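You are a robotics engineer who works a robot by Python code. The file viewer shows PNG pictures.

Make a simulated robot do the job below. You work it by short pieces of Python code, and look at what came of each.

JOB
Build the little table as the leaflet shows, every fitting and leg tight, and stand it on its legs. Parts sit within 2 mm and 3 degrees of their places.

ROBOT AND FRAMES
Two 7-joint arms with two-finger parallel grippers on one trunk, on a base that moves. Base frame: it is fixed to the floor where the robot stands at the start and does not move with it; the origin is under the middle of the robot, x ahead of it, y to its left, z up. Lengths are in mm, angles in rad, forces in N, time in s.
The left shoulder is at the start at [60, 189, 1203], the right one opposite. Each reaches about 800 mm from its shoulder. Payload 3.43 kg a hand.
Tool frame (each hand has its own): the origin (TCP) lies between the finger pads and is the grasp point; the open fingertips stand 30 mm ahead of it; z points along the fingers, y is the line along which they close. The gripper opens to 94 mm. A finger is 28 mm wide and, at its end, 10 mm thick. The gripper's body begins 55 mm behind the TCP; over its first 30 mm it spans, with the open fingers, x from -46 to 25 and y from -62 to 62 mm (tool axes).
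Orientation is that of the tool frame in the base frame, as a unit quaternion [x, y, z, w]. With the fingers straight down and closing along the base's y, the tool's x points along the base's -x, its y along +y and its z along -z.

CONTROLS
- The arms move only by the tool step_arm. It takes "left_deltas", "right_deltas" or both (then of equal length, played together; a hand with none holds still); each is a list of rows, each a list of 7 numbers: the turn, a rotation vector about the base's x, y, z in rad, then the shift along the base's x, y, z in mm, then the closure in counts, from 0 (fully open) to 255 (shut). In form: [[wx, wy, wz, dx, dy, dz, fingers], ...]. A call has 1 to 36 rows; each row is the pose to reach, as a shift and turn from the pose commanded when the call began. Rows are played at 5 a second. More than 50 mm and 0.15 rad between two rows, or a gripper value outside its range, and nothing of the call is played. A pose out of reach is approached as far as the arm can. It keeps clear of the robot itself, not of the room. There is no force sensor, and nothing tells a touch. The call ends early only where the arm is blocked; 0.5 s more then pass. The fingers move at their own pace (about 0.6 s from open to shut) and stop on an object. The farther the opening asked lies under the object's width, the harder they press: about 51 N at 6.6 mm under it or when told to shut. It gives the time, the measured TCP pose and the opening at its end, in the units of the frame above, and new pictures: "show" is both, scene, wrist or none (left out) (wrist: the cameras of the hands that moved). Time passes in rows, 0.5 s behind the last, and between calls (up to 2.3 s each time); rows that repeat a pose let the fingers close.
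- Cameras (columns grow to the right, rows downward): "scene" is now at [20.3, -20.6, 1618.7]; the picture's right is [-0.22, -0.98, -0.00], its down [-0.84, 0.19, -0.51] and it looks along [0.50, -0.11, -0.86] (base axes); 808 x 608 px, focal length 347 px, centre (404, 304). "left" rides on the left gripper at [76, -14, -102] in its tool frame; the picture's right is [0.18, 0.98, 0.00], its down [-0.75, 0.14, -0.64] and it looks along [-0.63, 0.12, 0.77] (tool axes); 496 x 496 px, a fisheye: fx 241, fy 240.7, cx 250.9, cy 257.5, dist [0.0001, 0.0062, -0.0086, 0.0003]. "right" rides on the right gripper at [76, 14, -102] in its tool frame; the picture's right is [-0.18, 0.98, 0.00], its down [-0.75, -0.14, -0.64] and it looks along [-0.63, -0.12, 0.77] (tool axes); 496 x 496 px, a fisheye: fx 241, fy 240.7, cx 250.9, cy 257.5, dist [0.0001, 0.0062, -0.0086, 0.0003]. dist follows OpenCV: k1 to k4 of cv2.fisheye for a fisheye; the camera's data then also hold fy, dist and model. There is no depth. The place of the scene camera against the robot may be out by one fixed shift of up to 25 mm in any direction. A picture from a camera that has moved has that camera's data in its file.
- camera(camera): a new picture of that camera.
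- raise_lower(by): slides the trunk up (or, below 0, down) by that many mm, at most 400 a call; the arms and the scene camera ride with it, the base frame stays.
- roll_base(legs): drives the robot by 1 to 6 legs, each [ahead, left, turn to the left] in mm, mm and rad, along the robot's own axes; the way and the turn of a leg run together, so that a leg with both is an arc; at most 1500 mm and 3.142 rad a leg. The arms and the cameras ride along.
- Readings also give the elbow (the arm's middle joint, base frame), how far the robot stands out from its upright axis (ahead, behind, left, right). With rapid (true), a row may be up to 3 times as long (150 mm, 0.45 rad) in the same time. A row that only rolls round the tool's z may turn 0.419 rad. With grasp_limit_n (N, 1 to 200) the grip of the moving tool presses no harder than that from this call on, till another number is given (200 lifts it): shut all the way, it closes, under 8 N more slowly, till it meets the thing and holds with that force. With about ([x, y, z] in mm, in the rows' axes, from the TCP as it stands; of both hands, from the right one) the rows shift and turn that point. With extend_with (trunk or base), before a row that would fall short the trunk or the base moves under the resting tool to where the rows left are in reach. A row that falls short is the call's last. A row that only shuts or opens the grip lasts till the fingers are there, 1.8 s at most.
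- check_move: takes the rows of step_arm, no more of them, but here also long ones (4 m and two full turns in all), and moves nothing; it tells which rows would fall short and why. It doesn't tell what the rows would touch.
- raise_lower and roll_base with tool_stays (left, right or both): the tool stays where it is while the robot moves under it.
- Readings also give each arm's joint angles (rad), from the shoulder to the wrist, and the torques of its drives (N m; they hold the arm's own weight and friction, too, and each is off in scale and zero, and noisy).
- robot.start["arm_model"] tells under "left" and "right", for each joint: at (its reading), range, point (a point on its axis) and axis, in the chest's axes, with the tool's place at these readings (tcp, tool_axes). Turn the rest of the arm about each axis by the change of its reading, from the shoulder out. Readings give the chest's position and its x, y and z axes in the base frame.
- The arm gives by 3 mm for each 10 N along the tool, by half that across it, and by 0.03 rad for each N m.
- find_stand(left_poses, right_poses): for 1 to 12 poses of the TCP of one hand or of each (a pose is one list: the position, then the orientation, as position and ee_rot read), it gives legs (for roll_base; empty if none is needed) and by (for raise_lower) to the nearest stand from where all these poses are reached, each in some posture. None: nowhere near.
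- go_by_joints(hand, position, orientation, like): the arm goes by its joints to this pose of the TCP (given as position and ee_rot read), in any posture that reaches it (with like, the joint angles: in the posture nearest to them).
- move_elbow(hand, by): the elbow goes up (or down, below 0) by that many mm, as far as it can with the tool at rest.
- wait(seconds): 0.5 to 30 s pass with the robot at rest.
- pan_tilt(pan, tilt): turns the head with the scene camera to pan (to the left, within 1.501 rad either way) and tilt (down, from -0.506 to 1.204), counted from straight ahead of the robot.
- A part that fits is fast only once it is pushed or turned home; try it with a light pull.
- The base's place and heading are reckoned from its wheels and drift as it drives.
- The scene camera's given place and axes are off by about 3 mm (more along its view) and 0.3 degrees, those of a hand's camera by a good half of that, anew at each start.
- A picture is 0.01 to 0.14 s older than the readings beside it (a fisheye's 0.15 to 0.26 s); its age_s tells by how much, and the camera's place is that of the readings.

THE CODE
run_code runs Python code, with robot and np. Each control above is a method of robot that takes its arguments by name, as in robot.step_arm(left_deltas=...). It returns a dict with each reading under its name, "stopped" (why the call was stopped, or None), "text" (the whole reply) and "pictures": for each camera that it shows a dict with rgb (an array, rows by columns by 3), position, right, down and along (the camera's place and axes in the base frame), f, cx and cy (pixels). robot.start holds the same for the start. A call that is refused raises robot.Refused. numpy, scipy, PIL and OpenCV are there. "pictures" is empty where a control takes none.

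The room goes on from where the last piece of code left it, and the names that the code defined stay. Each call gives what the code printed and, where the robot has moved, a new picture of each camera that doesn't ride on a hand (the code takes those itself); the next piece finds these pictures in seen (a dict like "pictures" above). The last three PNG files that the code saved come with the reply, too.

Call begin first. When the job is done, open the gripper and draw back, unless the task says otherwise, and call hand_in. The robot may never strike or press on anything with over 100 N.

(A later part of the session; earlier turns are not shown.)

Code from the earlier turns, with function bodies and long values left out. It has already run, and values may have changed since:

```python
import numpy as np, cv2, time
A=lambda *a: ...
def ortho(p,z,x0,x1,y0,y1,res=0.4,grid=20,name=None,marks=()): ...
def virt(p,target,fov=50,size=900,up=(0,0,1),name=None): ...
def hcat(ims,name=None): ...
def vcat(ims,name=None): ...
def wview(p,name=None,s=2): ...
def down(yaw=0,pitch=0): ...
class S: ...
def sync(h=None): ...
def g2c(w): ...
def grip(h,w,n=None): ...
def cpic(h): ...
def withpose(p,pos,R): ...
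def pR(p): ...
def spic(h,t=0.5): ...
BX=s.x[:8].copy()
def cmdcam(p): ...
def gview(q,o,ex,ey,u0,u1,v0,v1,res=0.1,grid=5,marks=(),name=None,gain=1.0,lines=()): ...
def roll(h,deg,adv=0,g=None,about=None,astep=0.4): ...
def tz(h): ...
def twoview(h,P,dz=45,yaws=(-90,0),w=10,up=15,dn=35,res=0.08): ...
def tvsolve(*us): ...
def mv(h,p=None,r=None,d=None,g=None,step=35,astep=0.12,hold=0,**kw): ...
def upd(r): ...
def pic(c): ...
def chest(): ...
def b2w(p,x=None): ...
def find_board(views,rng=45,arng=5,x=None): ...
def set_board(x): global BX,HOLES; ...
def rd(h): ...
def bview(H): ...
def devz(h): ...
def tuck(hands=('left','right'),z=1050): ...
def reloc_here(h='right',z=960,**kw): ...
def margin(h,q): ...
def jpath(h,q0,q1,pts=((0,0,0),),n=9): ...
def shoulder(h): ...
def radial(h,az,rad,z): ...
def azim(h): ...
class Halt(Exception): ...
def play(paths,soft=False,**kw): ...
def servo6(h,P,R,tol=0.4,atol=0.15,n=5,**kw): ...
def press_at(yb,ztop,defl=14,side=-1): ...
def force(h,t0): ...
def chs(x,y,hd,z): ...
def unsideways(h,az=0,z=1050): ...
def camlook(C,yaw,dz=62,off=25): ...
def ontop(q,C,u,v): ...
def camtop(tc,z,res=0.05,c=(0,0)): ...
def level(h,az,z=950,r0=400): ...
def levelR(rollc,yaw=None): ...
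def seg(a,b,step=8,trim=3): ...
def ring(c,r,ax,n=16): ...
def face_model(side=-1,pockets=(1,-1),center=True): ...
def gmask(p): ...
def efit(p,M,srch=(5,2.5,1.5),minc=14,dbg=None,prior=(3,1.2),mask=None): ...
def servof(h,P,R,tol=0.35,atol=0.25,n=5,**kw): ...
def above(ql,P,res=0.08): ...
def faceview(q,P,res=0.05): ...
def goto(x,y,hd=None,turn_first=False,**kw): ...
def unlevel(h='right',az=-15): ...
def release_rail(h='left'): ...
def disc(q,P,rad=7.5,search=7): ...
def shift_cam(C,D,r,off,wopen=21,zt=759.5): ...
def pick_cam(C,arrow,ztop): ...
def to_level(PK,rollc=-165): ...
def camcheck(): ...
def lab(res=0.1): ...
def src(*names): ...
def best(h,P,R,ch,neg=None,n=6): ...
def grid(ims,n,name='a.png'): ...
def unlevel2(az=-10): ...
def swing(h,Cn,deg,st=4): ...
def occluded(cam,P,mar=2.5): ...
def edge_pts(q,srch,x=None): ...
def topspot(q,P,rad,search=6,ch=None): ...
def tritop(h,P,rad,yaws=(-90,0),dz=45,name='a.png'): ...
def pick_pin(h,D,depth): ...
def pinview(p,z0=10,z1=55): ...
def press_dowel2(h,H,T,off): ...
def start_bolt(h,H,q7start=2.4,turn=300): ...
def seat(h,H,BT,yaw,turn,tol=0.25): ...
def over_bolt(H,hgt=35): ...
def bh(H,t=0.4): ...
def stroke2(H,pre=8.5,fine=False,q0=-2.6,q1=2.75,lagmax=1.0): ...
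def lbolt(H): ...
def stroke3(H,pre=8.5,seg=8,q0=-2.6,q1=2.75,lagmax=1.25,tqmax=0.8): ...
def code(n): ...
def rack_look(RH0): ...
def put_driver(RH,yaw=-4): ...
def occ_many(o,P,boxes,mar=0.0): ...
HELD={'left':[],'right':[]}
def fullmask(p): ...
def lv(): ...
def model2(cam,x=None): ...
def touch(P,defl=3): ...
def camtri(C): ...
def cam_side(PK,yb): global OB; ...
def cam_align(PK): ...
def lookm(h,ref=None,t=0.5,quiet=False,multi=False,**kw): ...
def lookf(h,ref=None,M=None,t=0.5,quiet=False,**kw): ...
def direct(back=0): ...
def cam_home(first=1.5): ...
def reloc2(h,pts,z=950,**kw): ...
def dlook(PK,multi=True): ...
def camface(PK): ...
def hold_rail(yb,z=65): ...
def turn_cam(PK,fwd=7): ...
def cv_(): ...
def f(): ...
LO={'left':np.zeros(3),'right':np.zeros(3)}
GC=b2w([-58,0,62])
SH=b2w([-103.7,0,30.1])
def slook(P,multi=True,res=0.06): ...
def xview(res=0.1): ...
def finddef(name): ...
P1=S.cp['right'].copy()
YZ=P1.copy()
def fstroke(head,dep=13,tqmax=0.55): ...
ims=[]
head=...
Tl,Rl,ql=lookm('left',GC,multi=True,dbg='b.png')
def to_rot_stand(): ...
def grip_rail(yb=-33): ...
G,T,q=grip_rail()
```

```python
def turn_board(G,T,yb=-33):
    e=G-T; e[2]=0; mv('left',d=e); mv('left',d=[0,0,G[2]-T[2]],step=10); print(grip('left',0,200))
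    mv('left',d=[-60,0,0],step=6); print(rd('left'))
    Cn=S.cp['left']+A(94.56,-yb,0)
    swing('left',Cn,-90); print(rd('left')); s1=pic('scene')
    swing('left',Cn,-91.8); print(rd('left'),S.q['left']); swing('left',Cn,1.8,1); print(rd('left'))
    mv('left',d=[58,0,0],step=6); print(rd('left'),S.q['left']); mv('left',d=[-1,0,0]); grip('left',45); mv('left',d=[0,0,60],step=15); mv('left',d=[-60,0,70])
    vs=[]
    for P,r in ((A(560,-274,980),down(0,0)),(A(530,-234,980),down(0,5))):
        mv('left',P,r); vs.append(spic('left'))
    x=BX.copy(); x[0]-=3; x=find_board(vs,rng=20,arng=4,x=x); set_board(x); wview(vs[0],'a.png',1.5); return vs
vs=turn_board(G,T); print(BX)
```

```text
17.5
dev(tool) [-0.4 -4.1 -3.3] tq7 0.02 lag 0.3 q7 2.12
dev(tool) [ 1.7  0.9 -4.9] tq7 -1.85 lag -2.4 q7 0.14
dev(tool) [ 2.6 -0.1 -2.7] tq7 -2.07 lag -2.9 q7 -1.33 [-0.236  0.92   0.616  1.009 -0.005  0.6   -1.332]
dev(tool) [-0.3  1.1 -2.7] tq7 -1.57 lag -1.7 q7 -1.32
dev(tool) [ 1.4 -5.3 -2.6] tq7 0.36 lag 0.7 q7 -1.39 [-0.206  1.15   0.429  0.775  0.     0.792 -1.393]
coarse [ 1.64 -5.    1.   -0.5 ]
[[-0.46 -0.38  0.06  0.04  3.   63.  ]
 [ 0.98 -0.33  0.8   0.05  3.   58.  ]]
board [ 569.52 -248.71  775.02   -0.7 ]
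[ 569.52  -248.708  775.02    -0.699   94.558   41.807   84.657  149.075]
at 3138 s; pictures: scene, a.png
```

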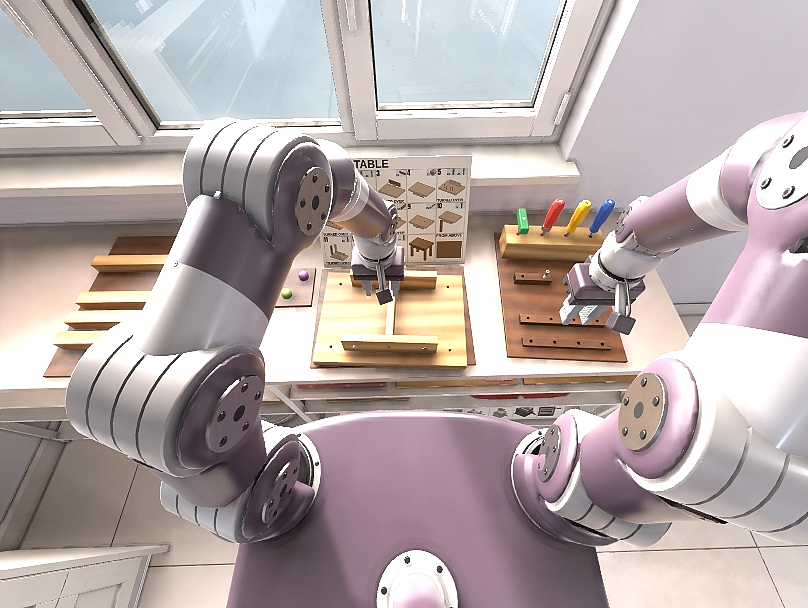

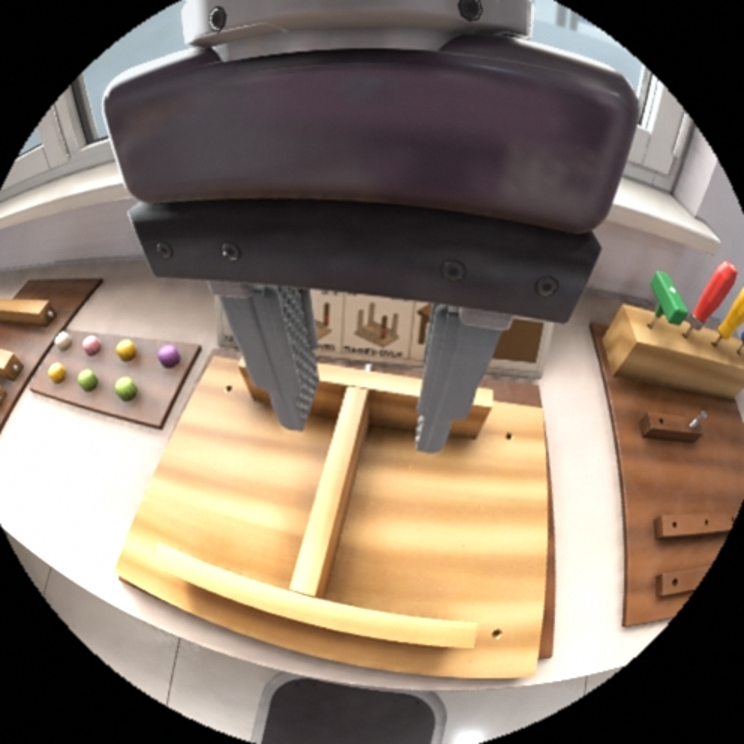

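```python
tuck(); goto(135,-500,0); upd(robot.raise_lower(by=1180-chest()[0][2])); sync(); LO['left']=np.zeros(3)
vs=reloc_here('left',980); tuck(('left',))
mv('right',[690,-670,910],down(0,0),g=g2c(60)); q=cmdcam(spic('right')); hcat([ortho(q,805.6,670,730,-710,-640,0.12,10),virt(q,[698,-673,785],35,600)['rgb']],'a.png')
```

```text
base [ 133.549 -494.01    -0.008] chest [-51.8, -509.8, 1177.8]
coarse [ 1.22 -2.    3.   -0.25]
[[ 0.06 -0.46  2.48 -0.13  3.   58.  ]
 [ 0.62 -0.67  1.81 -0.15  3.   54.  ]]
drift [-1.66  2.44  2.14 -0.39] base [ 136.918 -499.419   -0.001]
at 3153 s; pictures: scene, a.png
```

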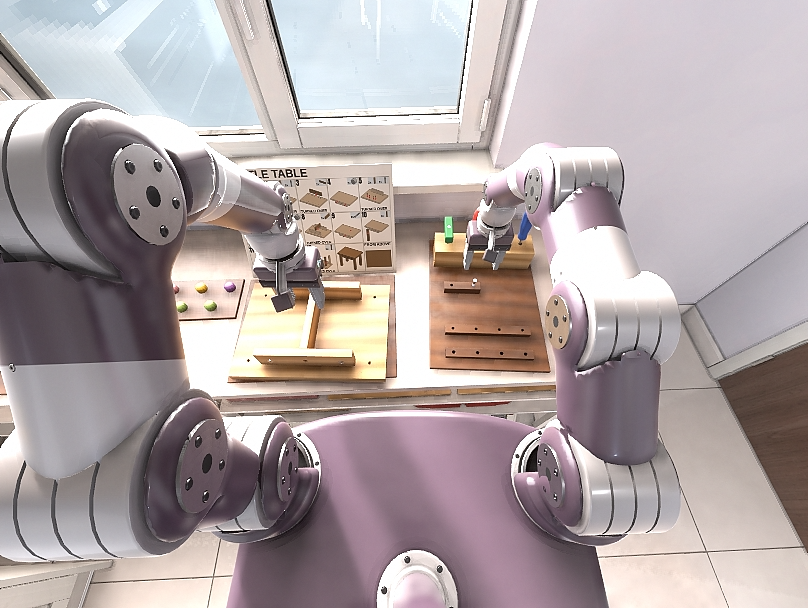

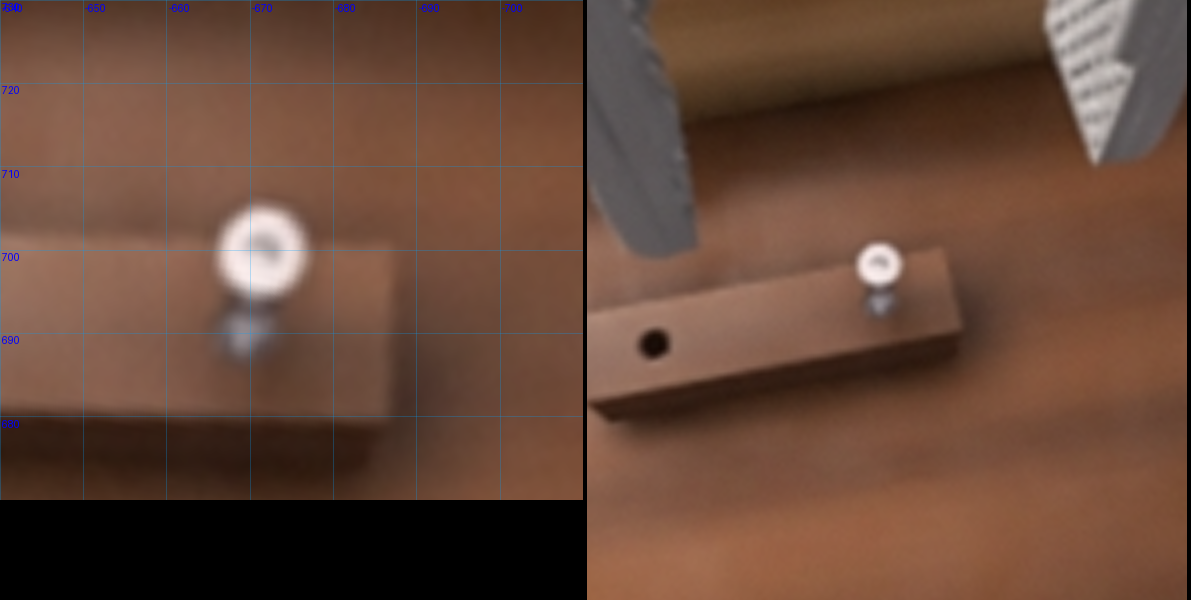

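```python
grip('right',36); S1=A(699.7,-671.5,805.6)
twoview('right',S1,dz=40,yaws=(-90,0),w=10,up=12,dn=45,res=0.07)
hcat([gview(v,S1,[0,-1,0],[-1,0,0],-10,10,-10,10,0.05) for v in S.tv[2]],'b.png')
```

```text
at 3159 s; pictures: scene, a.png, b.png
```

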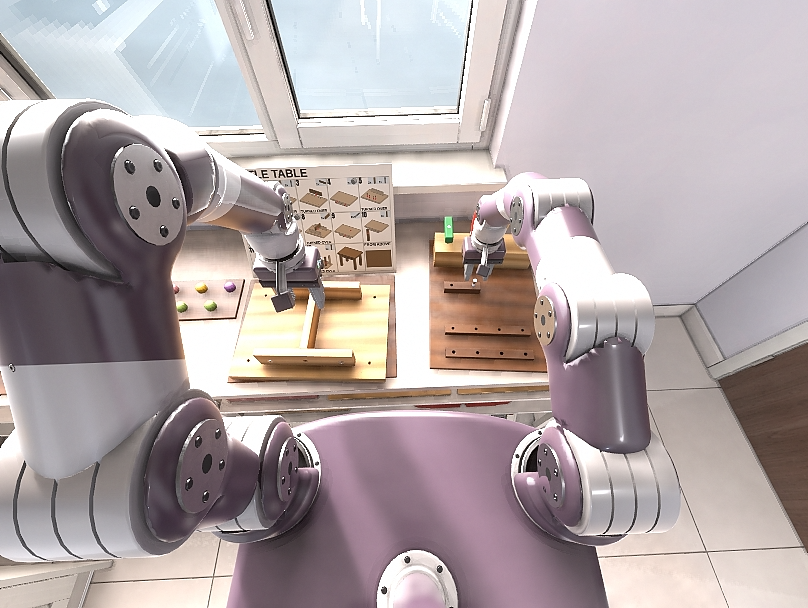

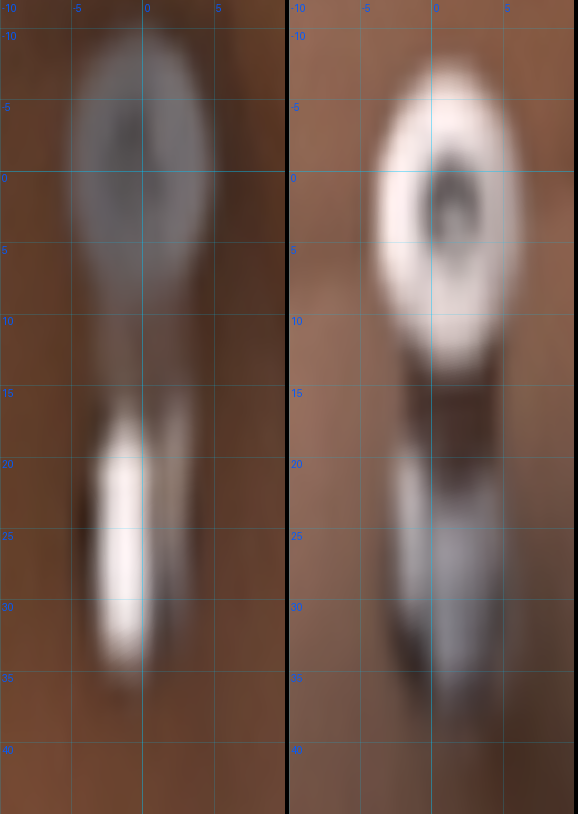

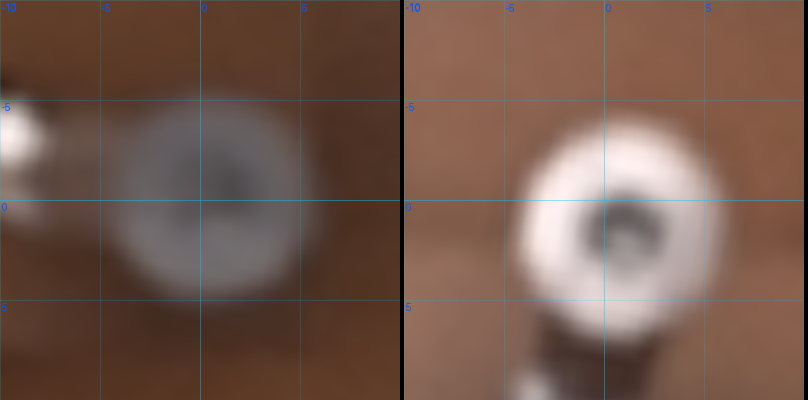

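```python
D=tvsolve(-0.1,1.3); D[2]=805.6; print(D); grip('right',26)
ps=pick_pin('right',D,9)
hcat([pinview(p,0,75) for p in ps],'a.png')
```

```text
[ 699.522 -672.792  805.6  ]
dev(tool) [-0.5 -0.4  0.8] tq7 0.08 lag 0.1 q7 0.04
w 8.2 8.2
at 3166 s; pictures: scene, a.png
```

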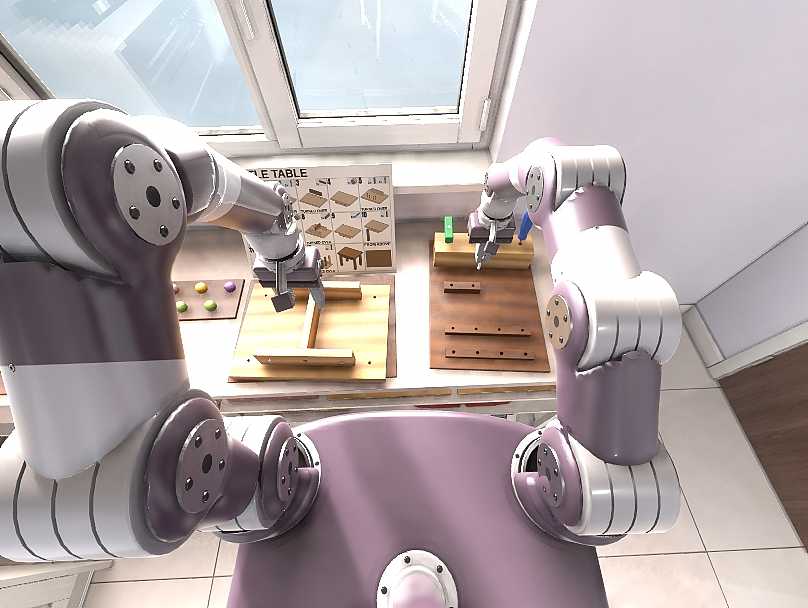

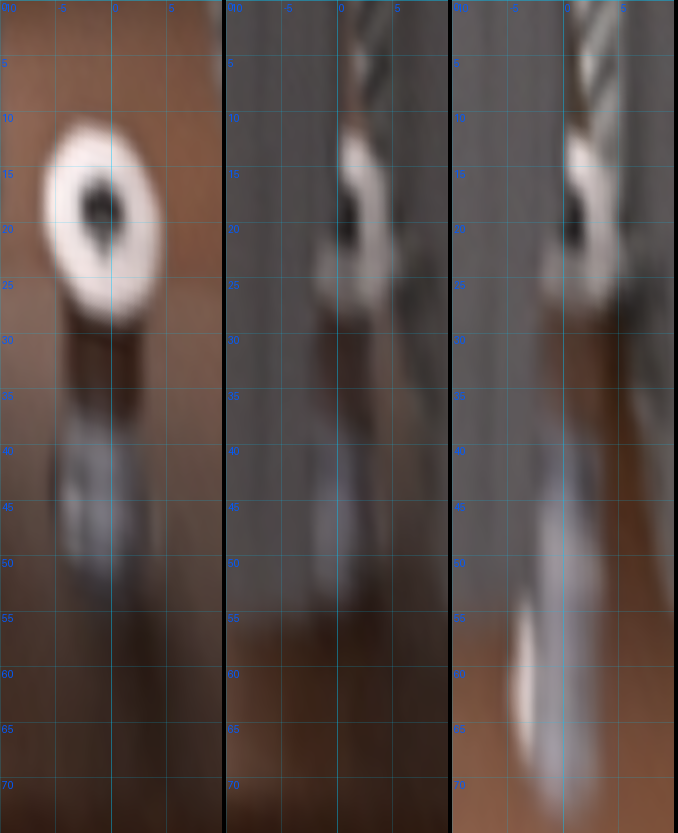

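```python
def to_level_stand():
    goto(60,-450); goto(-62,-30,-55)
    upd(robot.raise_lower(by=1165-chest()[0][2])); sync(); LO['left']=np.zeros(3); LO['right']=np.zeros(3)
    vs=reloc2('left',[(-70,50),(-90,10)],960); upd(robot.raise_lower(by=1135-chest()[0][2])); sync()
mv('right',d=[-60,0,60]); tuck(); to_level_stand()
GC=b2w([-58,0,62]); mv('left',GC+A(0,0,70),down(BX[3],0),g=g2c(45)); mv('left',GC+A(0,0,36),step=12); Tl,Rl,ql=lookm('left',GC,multi=True)
i0=gview(ql,b2w([0,0,59.3]),[0,-1,0],[-1,0,0],-16,16,-20,110,0.13,5)
mv('right',radial('right',-40,380,950),down(-40,0)); level('right',-10,950,380)
SH=b2w([-103.7,0,30.1]); ST=A(0,0,68); HELD['right']=[([-5,-5,18],[5,5,70])]
mv('right',SH+A(-69-60,0,50),levelR(0)); mv('right',SH+A(-69-12,0,25),levelR(0),step=15); print(S.q['right'])
ims=[]
for rl in(0,-90,-165):
    roll('right',rl-np.degrees((levelR(0).inv()*S.cr['right']).as_rotvec()[2]),astep=0.3); upd(robot.wait(seconds=0.5)); p=cpic('left'); ql=withpose(p,ql['position'],pR(ql))
    ims.append(gview(ql,S.cp['right']+A(2.5,0,1.5),[0,-1,0],[-1,0,0],-20,20,-80,-5,0.09))
hcat(ims+[i0],'a.png'); print(ql['position']-S.cp['right'])
```

```text
base [  55.664 -454.772    0.001] chest [-107.3, -439.4, 1177.3]
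base [-59.464 -31.109  -1.032] chest [-77.3, -4.2, 1177.5]
coarse [ 0.86  6.   -8.   -0.75]
[[-2.72  0.08 -0.57  0.92  2.   49.  ]
 [-2.24  0.1  -1.28  0.91  2.   39.  ]]
drift [ 3.52 -7.91 -0.92  0.16] base [-62.341 -21.406  -0.997]
left n 95 113 res 0.20 rel [ 1.52 -3.06 36.18] true-cmd [ 1.52 -3.06  0.18] rot [0.06 0.29 0.04] read-cmd [-1.6 -0.7 -0.9] w 45.7
right [-0.83  0.39  1.1   1.68  0.   -1.42  0.  ]
[-0.81   1.204  0.833  0.878 -0.185 -1.347  0.044]
[ 51.396 -18.656 146.538]
at 3202 s; pictures: scene, a.png
```

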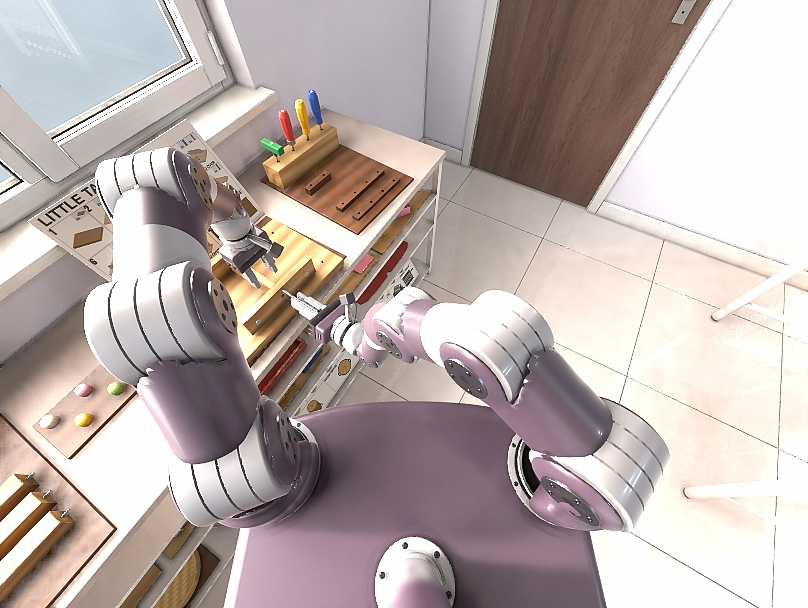

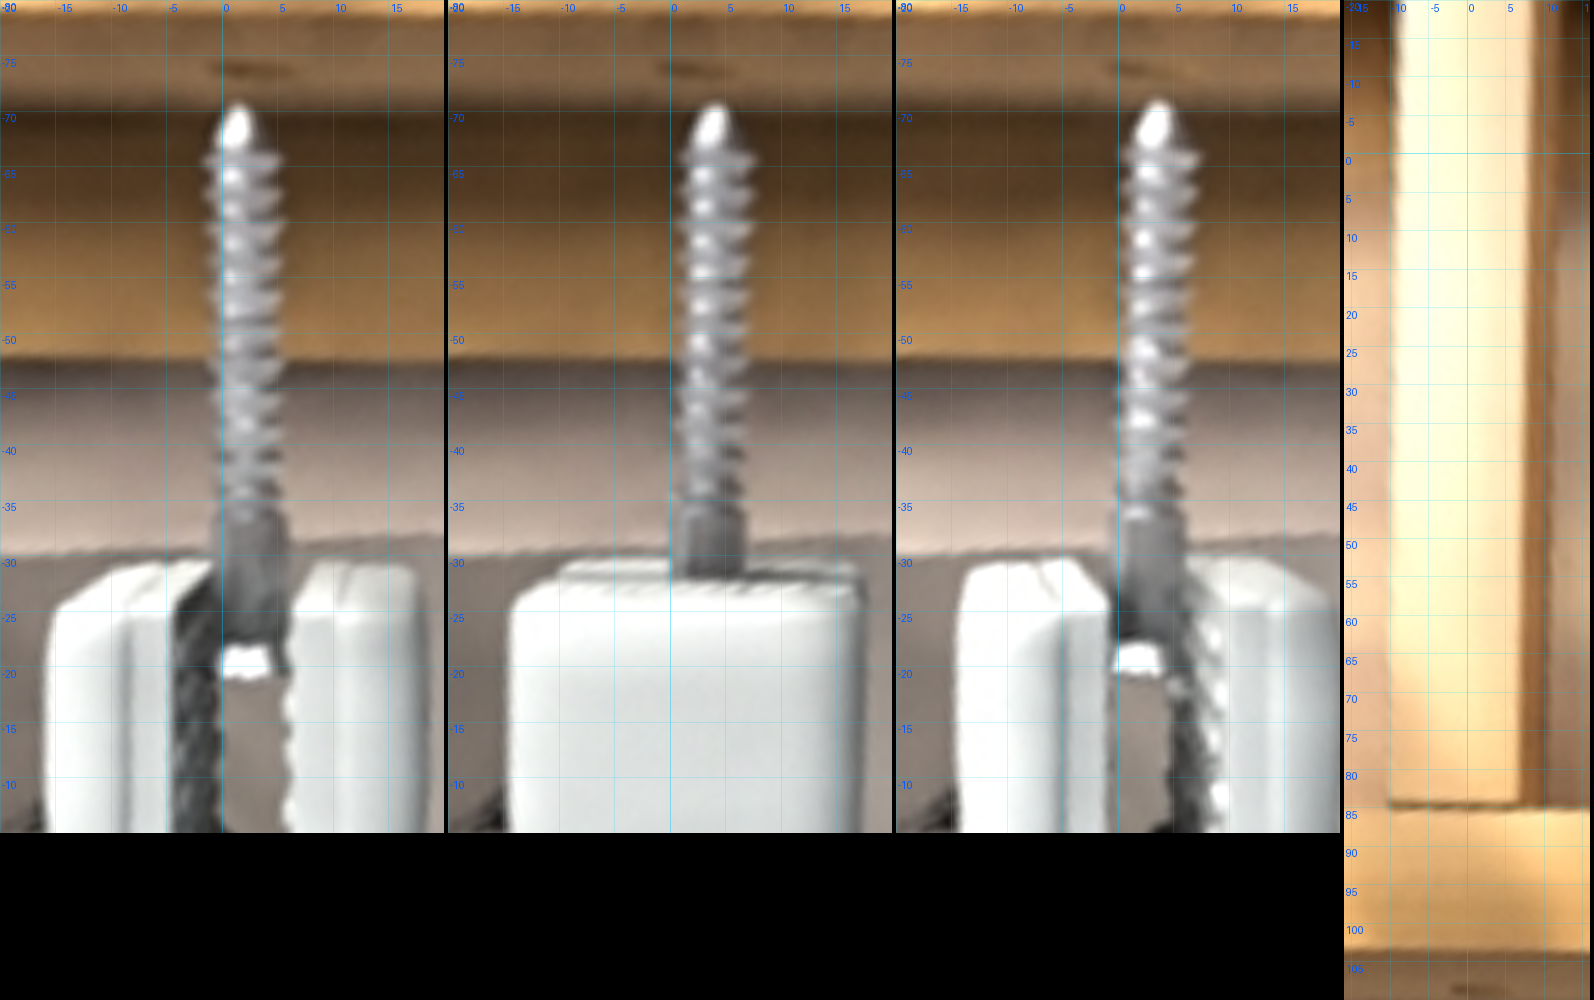

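```python
T,R,q=servo6('left',GC+A(0,-0.3,12),down(BX[3],0),tol=0.3,atol=0.25,n=4); mv('left',d=[0,0,GC[2]-T[2]],step=6); print(grip('left',0,200)); Tl,Rl,ql=lookm('left',GC,multi=True)
roll('right',75,astep=0.3); mv('right',SH-S.cr['right'].apply(ST)+A(-7,0,0)-A(2.5,-3,1.5),step=8)
def endview(): 
    return hcat([gview(ql,b2w([-85.4,0,59.3]),[0,-1,0],[-1,0,0],-16,16,-10,10,0.06),gview(ql,SH,[0,-1,0],[0,0,-1],-12,12,-10,10,0.06)])
vcat([slook(SH),endview()],'a.png')
```

```text
servo6 4 err [-0.04  0.16 -0.05] [-0.18 -0.11  0.  ] n 74 94
17.0
left n 80 91 res 0.20 rel [-0.21  0.39  0.2 ] true-cmd [ 0.48 -2.28  1.24] rot [-0.05  0.66  0.13] read-cmd [-2.3 -0.9 -1.2] w 17.1
tip [-5.89  1.2   0.06] n 49 dev(tool) [ 0.4  0.8 -1. ] tq7 0.03 lag -0.2 q7 -1.53 left [-0.4  0.6  0.2] {'left': 17.1, 'right': 8.3}
at 3212 s; pictures: scene, a.png
```

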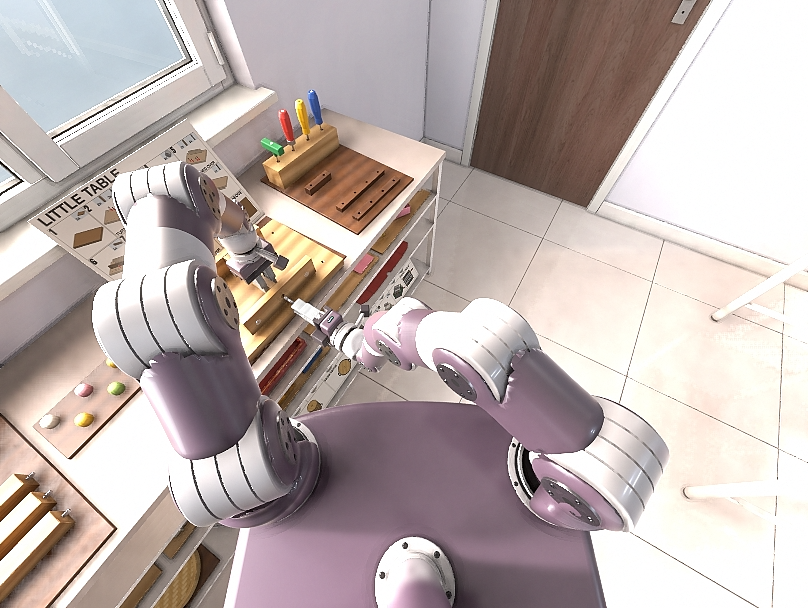

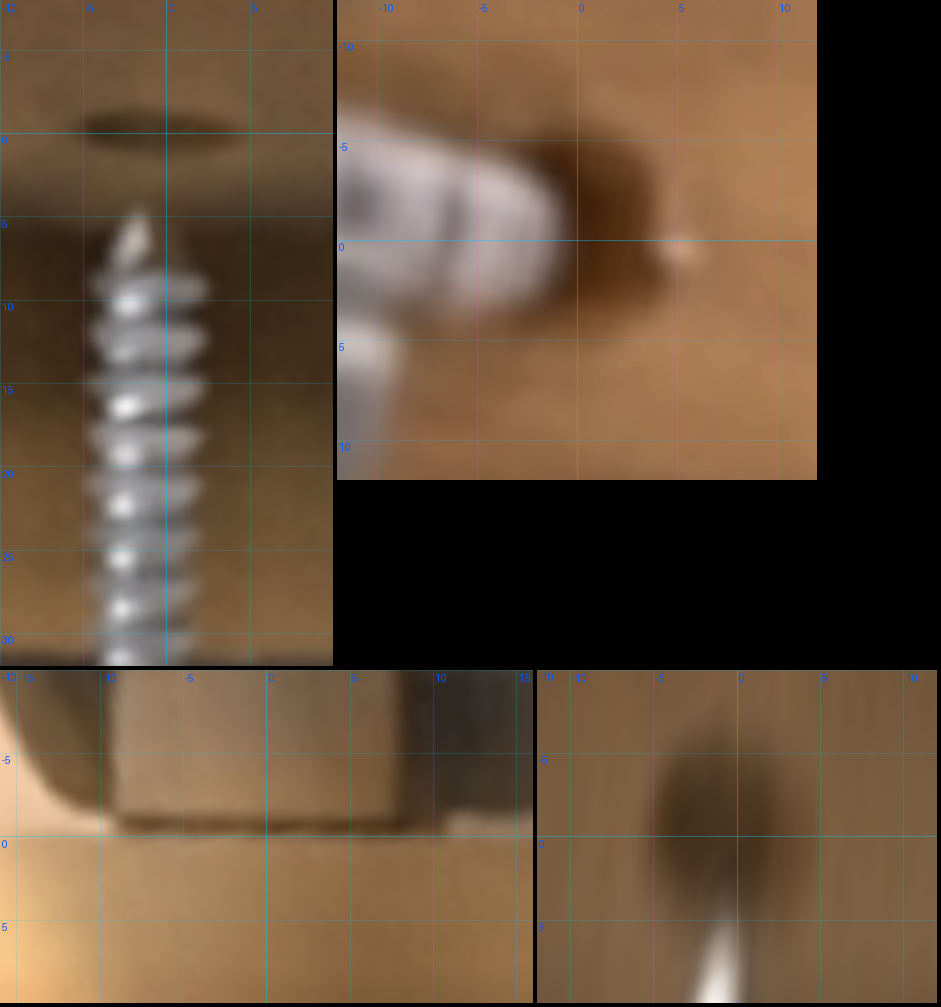

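```python
mv('left',d=[0,-0.4,0],step=1); mv('right',d=[0,-0.8,0]); Tl,Rl,ql=lookm('left',GC); i0=endview()
ims=[]; d0=devz('right'); print(d0)
for dx in(6,5,4,4,4,3,3,3):
    mv('right',d=[dx,0,0],step=2.5); ims.append(xview()); print(dx,rd('right'))
    if devz('right')-d0>2.2: break
vcat([i0,hcat(ims)],'a.png')
```

```text
left n 80 95 res 0.19 rel [0.06 0.16 0.52] true-cmd [ 0.76 -2.1   1.56] rot [-0.07  0.81 -0.01] read-cmd [-1.8 -1.  -1.1] w 17.1
1.7962444161543167
6 dev(tool) [-0.9  1.  -1.5] tq7 0.08 lag -0.2 q7 -1.53
5 dev(tool) [ 0.5  0.8 -1.5] tq7 0.06 lag -0.2 q7 -1.52
4 dev(tool) [-0.5  1.5 -1. ] tq7 0.08 lag -0.2 q7 -1.52
4 dev(tool) [ 0.3  0.8 -1.4] tq7 0.02 lag 0.2 q7 -1.51
4 dev(tool) [-0.2  0.5 -1.1] tq7 0.10 lag 0.2 q7 -1.51
3 dev(tool) [ 0.1  0.6 -0.9] tq7 0.05 lag 0.3 q7 -1.51
3 dev(tool) [-1.2  1.7 -4.2] tq7 0.08 lag 0.2 q7 -1.51
at 3222 s; pictures: scene, a.png
```

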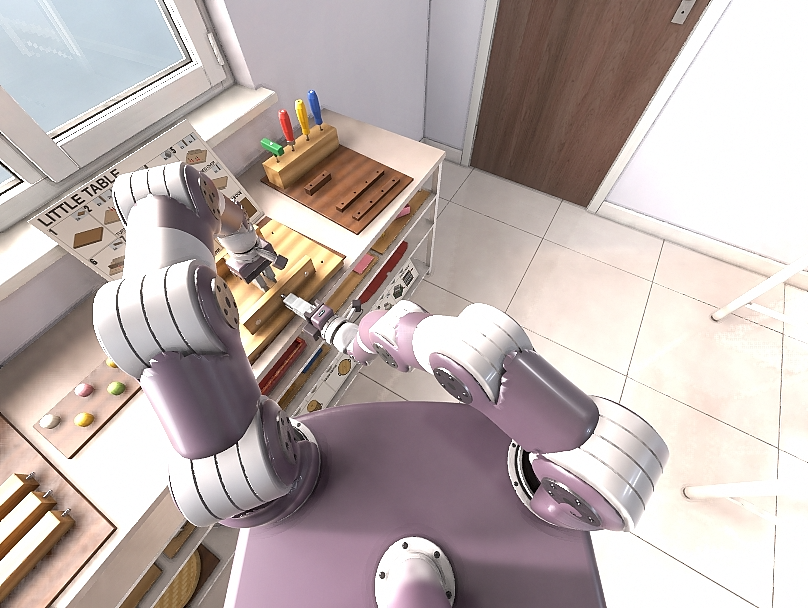

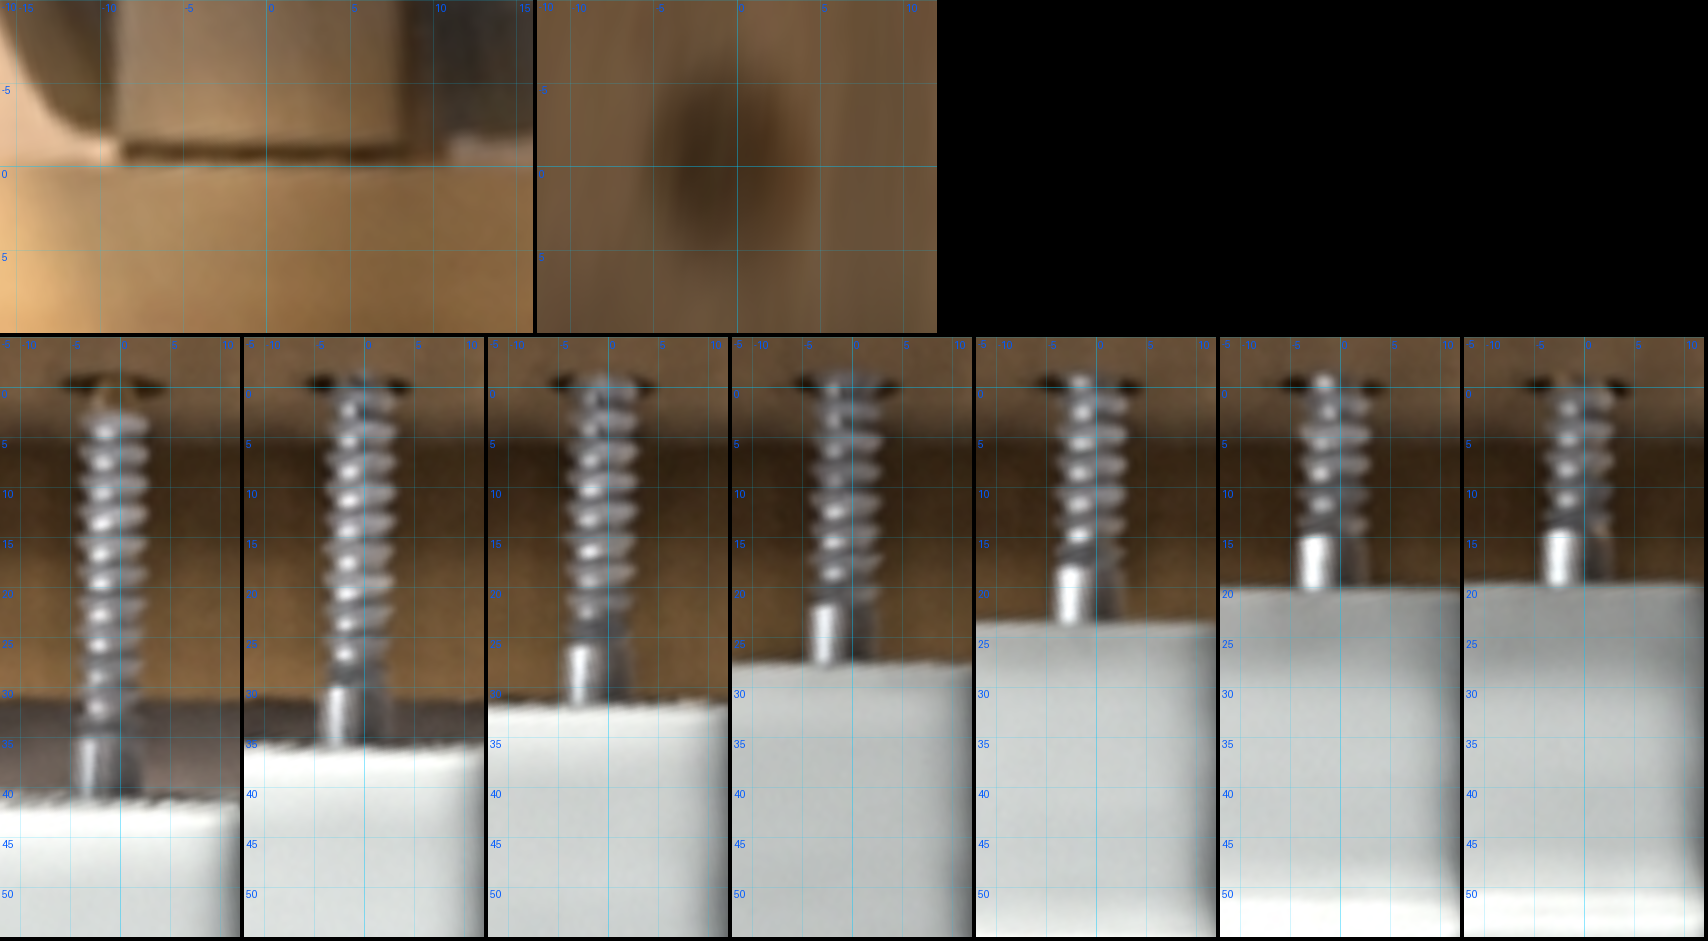

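```python
mv('right',d=[1.5,0,0]); ims=[xview()]; print(rd('right'))
for i in range(6):
    roll('right',40,0.2,astep=0.14); print(rd('right'),S.w['right'])
    if i in(2,5): ims.append(xview())
    if tz('right')<-2: break
for k in range(3):
    mv('right',d=[-2.5,0,0],step=1); ims.append(xview()); print(rd('right'),S.w['right'])
    if devz('right')<-2: break
hcat(ims,'a.png')
```

```text
dev(tool) [-1.3  2.  -5.5] tq7 0.04 lag 0.2 q7 -1.51
dev(tool) [ 1.   1.6 -4.8] tq7 0.26 lag -0.4 q7 -0.83 8.5
dev(tool) [ 2.2  0.7 -3.8] tq7 0.21 lag -0.6 q7 -0.13 8.5
dev(tool) [ 0.6  0.9 -2.2] tq7 0.19 lag -0.3 q7 0.57 8.0
dev(tool) [ 1.1  0.  -1.8] tq7 0.30 lag -0.5 q7 1.27 8.1
dev(tool) [ 0.4 -3.1 -3.3] tq7 0.24 lag -0.1 q7 1.97 8.1
dev(tool) [-1.5 -2.1 -3. ] tq7 0.23 lag -0.2 q7 2.67 8.4
dev(tool) [ 0.1 -1.  -0.1] tq7 0.22 lag -0.2 q7 2.67 8.4
dev(tool) [ 0.7 -1.3  0.8] tq7 0.19 lag 0.1 q7 2.67 8.4
dev(tool) [ 0.5 -0.6  3.7] tq7 0.14 lag -0.1 q7 2.67 8.4
at 3236 s; pictures: scene, a.png
```

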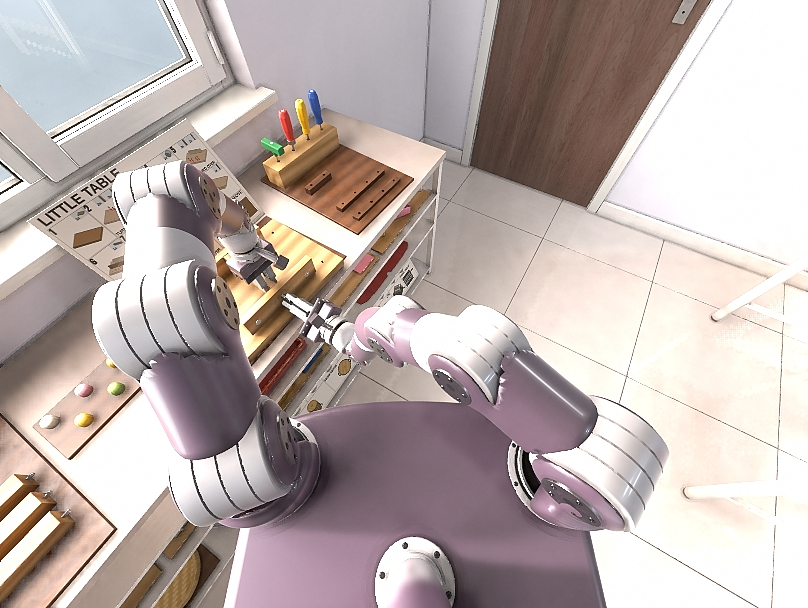

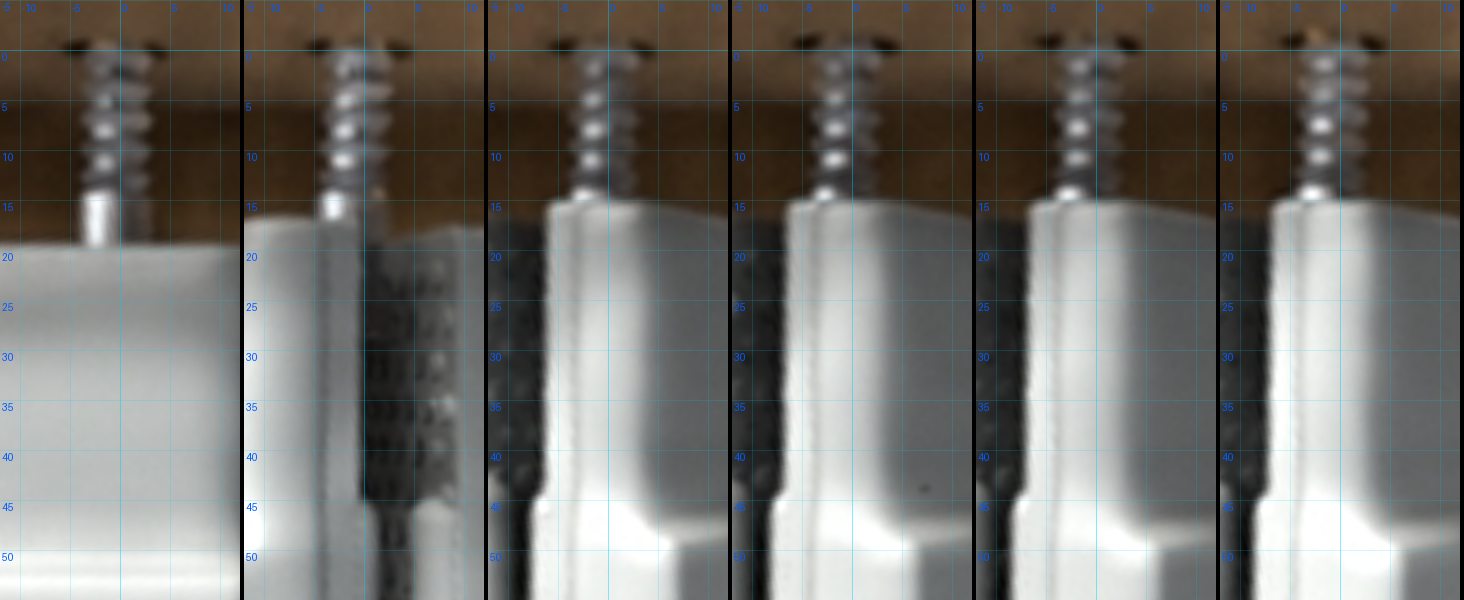

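```python
mv('right',d=[4.3,0,0],step=1.5); YZ=S.cp['right'].copy(); print(YZ-SH); grip('right',24); HELD['right']=[]; mv('right',d=[-22,0,0],step=8); i0=xview(0.07); mv('right',d=[-25,0,0])
grip('left',45); mv('left',d=[0,0,45],step=10); mv('left',d=[0,0,90]); unlevel2(); i0.save('b.png')
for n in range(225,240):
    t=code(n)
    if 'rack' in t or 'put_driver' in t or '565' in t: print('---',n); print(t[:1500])
```

```text
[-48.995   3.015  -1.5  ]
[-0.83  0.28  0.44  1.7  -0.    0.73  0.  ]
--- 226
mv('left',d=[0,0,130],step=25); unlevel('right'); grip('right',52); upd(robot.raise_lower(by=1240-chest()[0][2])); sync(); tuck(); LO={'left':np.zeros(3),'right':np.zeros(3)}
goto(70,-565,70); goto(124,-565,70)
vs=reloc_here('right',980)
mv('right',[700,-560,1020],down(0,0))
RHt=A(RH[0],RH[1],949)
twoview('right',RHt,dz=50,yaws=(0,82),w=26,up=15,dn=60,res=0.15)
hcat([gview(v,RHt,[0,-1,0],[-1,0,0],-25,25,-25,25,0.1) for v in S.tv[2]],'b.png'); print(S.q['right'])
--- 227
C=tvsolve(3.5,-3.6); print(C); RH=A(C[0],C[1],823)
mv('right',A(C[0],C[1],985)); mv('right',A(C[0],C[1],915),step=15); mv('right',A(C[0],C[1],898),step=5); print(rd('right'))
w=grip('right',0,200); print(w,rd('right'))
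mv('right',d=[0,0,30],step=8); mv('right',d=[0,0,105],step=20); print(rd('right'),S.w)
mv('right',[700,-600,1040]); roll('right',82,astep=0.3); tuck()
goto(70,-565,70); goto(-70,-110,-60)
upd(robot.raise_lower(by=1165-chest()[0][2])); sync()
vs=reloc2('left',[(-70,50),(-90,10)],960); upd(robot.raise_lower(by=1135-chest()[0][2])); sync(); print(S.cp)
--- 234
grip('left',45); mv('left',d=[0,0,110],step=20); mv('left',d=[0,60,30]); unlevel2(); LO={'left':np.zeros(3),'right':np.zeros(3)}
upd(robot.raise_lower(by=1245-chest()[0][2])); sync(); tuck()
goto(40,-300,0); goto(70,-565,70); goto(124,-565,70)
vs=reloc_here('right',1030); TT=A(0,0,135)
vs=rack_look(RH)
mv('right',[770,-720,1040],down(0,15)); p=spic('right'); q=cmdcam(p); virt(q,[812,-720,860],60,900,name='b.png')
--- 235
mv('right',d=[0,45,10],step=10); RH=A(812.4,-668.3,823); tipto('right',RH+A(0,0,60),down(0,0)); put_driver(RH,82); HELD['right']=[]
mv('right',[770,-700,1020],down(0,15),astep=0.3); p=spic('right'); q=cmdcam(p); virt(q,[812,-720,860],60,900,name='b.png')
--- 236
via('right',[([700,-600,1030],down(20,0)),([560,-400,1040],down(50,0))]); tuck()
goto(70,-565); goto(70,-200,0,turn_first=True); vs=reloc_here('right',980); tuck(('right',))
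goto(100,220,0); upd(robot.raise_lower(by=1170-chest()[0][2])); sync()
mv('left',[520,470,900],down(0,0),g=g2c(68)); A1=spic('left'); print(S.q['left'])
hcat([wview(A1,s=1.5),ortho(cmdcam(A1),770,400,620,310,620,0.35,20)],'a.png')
at 3253 s; pictures: scene, b.png
```

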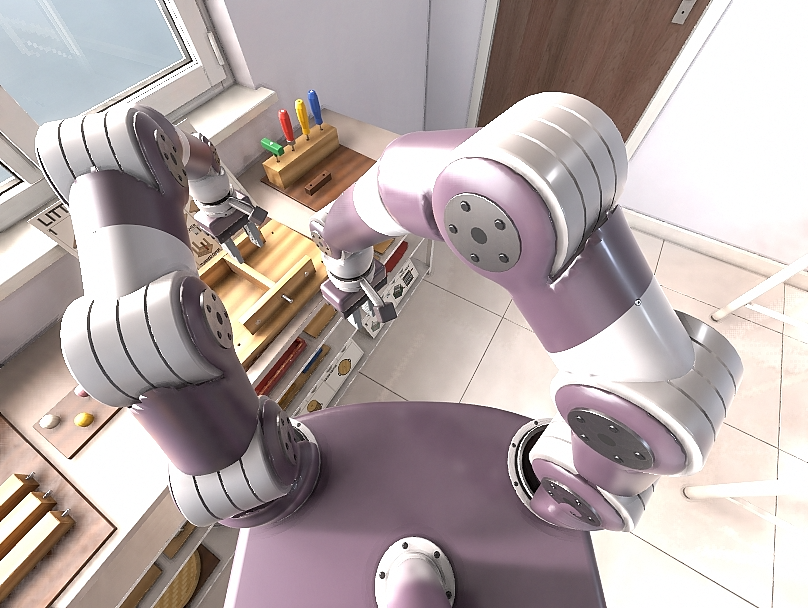

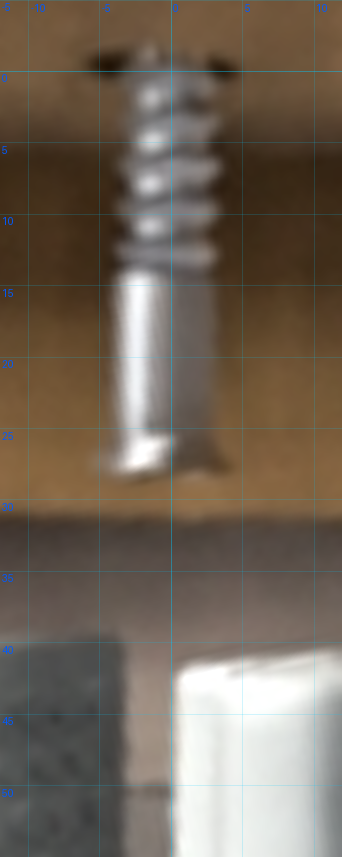

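```python
LO={'left':np.zeros(3),'right':np.zeros(3)}
upd(robot.raise_lower(by=1230-chest()[0][2])); sync(); tuck()
goto(40,-300,0); goto(70,-520,70); goto(124,-520,70)
vs=reloc_here('right',1000)
mv('right',[700,-560,1020],down(0,0),g=g2c(60)); mv('right',[770,-640,1010],down(0,15)); p=spic('right'); q=cmdcam(p); virt(q,[812,-680,860],70,1000,name='b.png')
mv('right',[800,-597,945],down(0,0)); q=cmdcam(spic('right')); ortho(q,873,760,880,-660,-540,0.15,10,'a.png'); print(S.q['right'])
```

```text
base [  42.112 -292.377    0.059] chest [-83.5, -293.1, 1227.4]
base [  62.976 -521.961    1.295] chest [-130.6, -514.9, 1226.0]
base [ 129.699 -521.004    1.222] chest [-72.8, -529.5, 1226.1]
coarse [ 1.63  4.   -9.   -2.25]
[[-0.53  0.7   0.2   0.4   4.   60.  ]
 [-0.02 -0.25  1.15  0.36  3.   56.  ]]
drift [ 3.73 -8.78  0.68 -1.87] base [ 134.792 -526.537    1.255]
[ 1.398  0.864  0.377  1.264 -0.007  0.632 -0.143]
at 3282 s; pictures: scene, b.png, a.png
```

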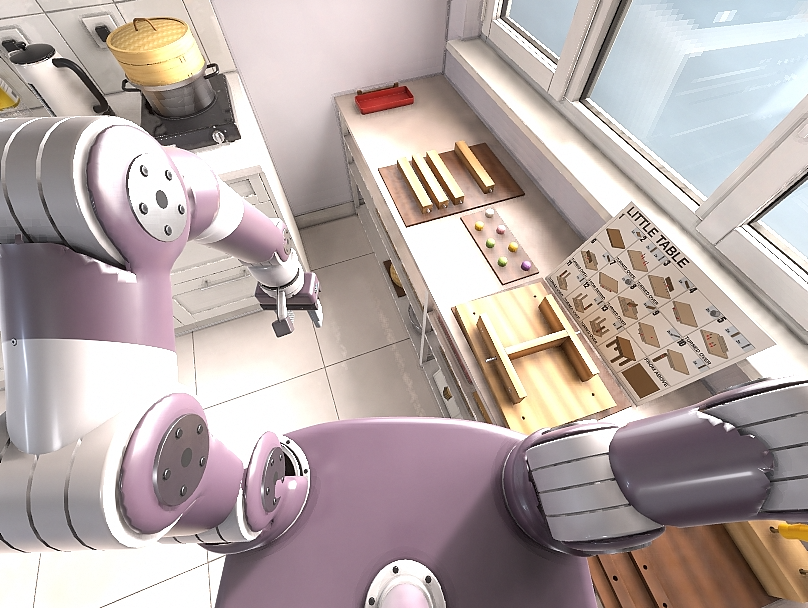

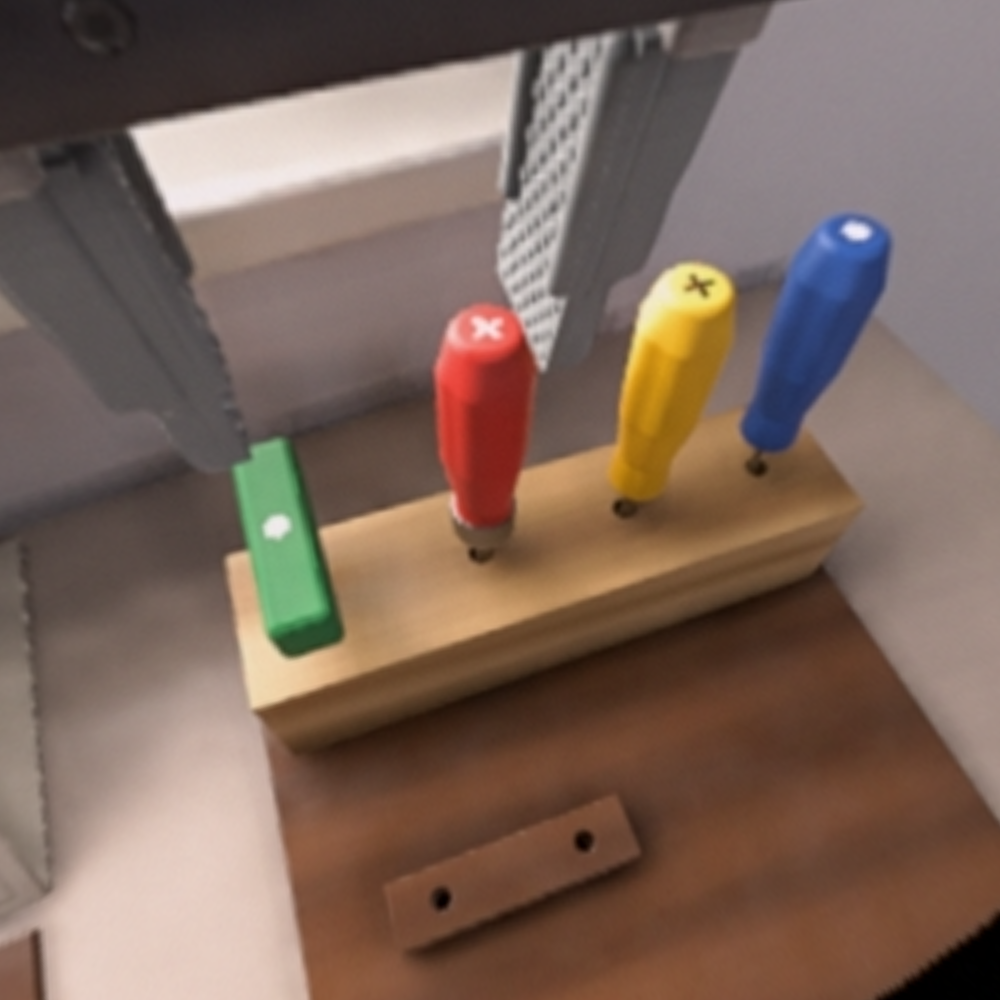

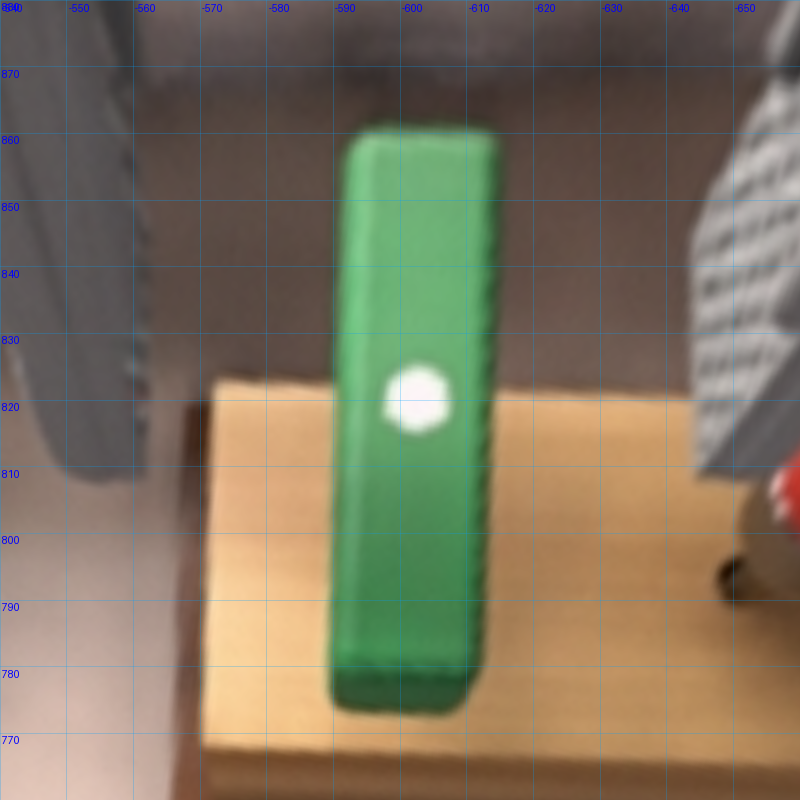

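```python
mv('right',[780,-590,1030]); mv('right',[700,-600,1040])
goto(128,-670,72); vs=reloc_here('right',1000)
mv('right',[700,-600,1040],down(0,0)); mv('right',[760,-780,1030],down(0,0))
BT=A(809,-808,949)
twoview('right',BT,dz=55,yaws=(0,85),w=26,up=15,dn=60,res=0.15)
hcat([gview(v,BT,[0,-1,0],[-1,0,0],-25,25,-25,25,0.08) for v in S.tv[2]],'b.png'); print(S.q['right'])
```

```text
base [ 125.081 -668.737    1.249] chest [-126.8, -667.3, 1226.2]
coarse [ 1.49  2.   -3.   -0.25]
[[-0.44  1.37  1.12  0.04  3.   53.  ]
 [-0.02 -1.37  0.15  0.06  3.   54.  ]]
drift [ 1.77 -3.    0.64 -0.2 ] base [ 124.818 -667.149    1.253]
[ 1.527  0.852  0.298  1.15   0.003  0.843 -1.763]
at 3300 s; pictures: scene, a.png, b.png
```

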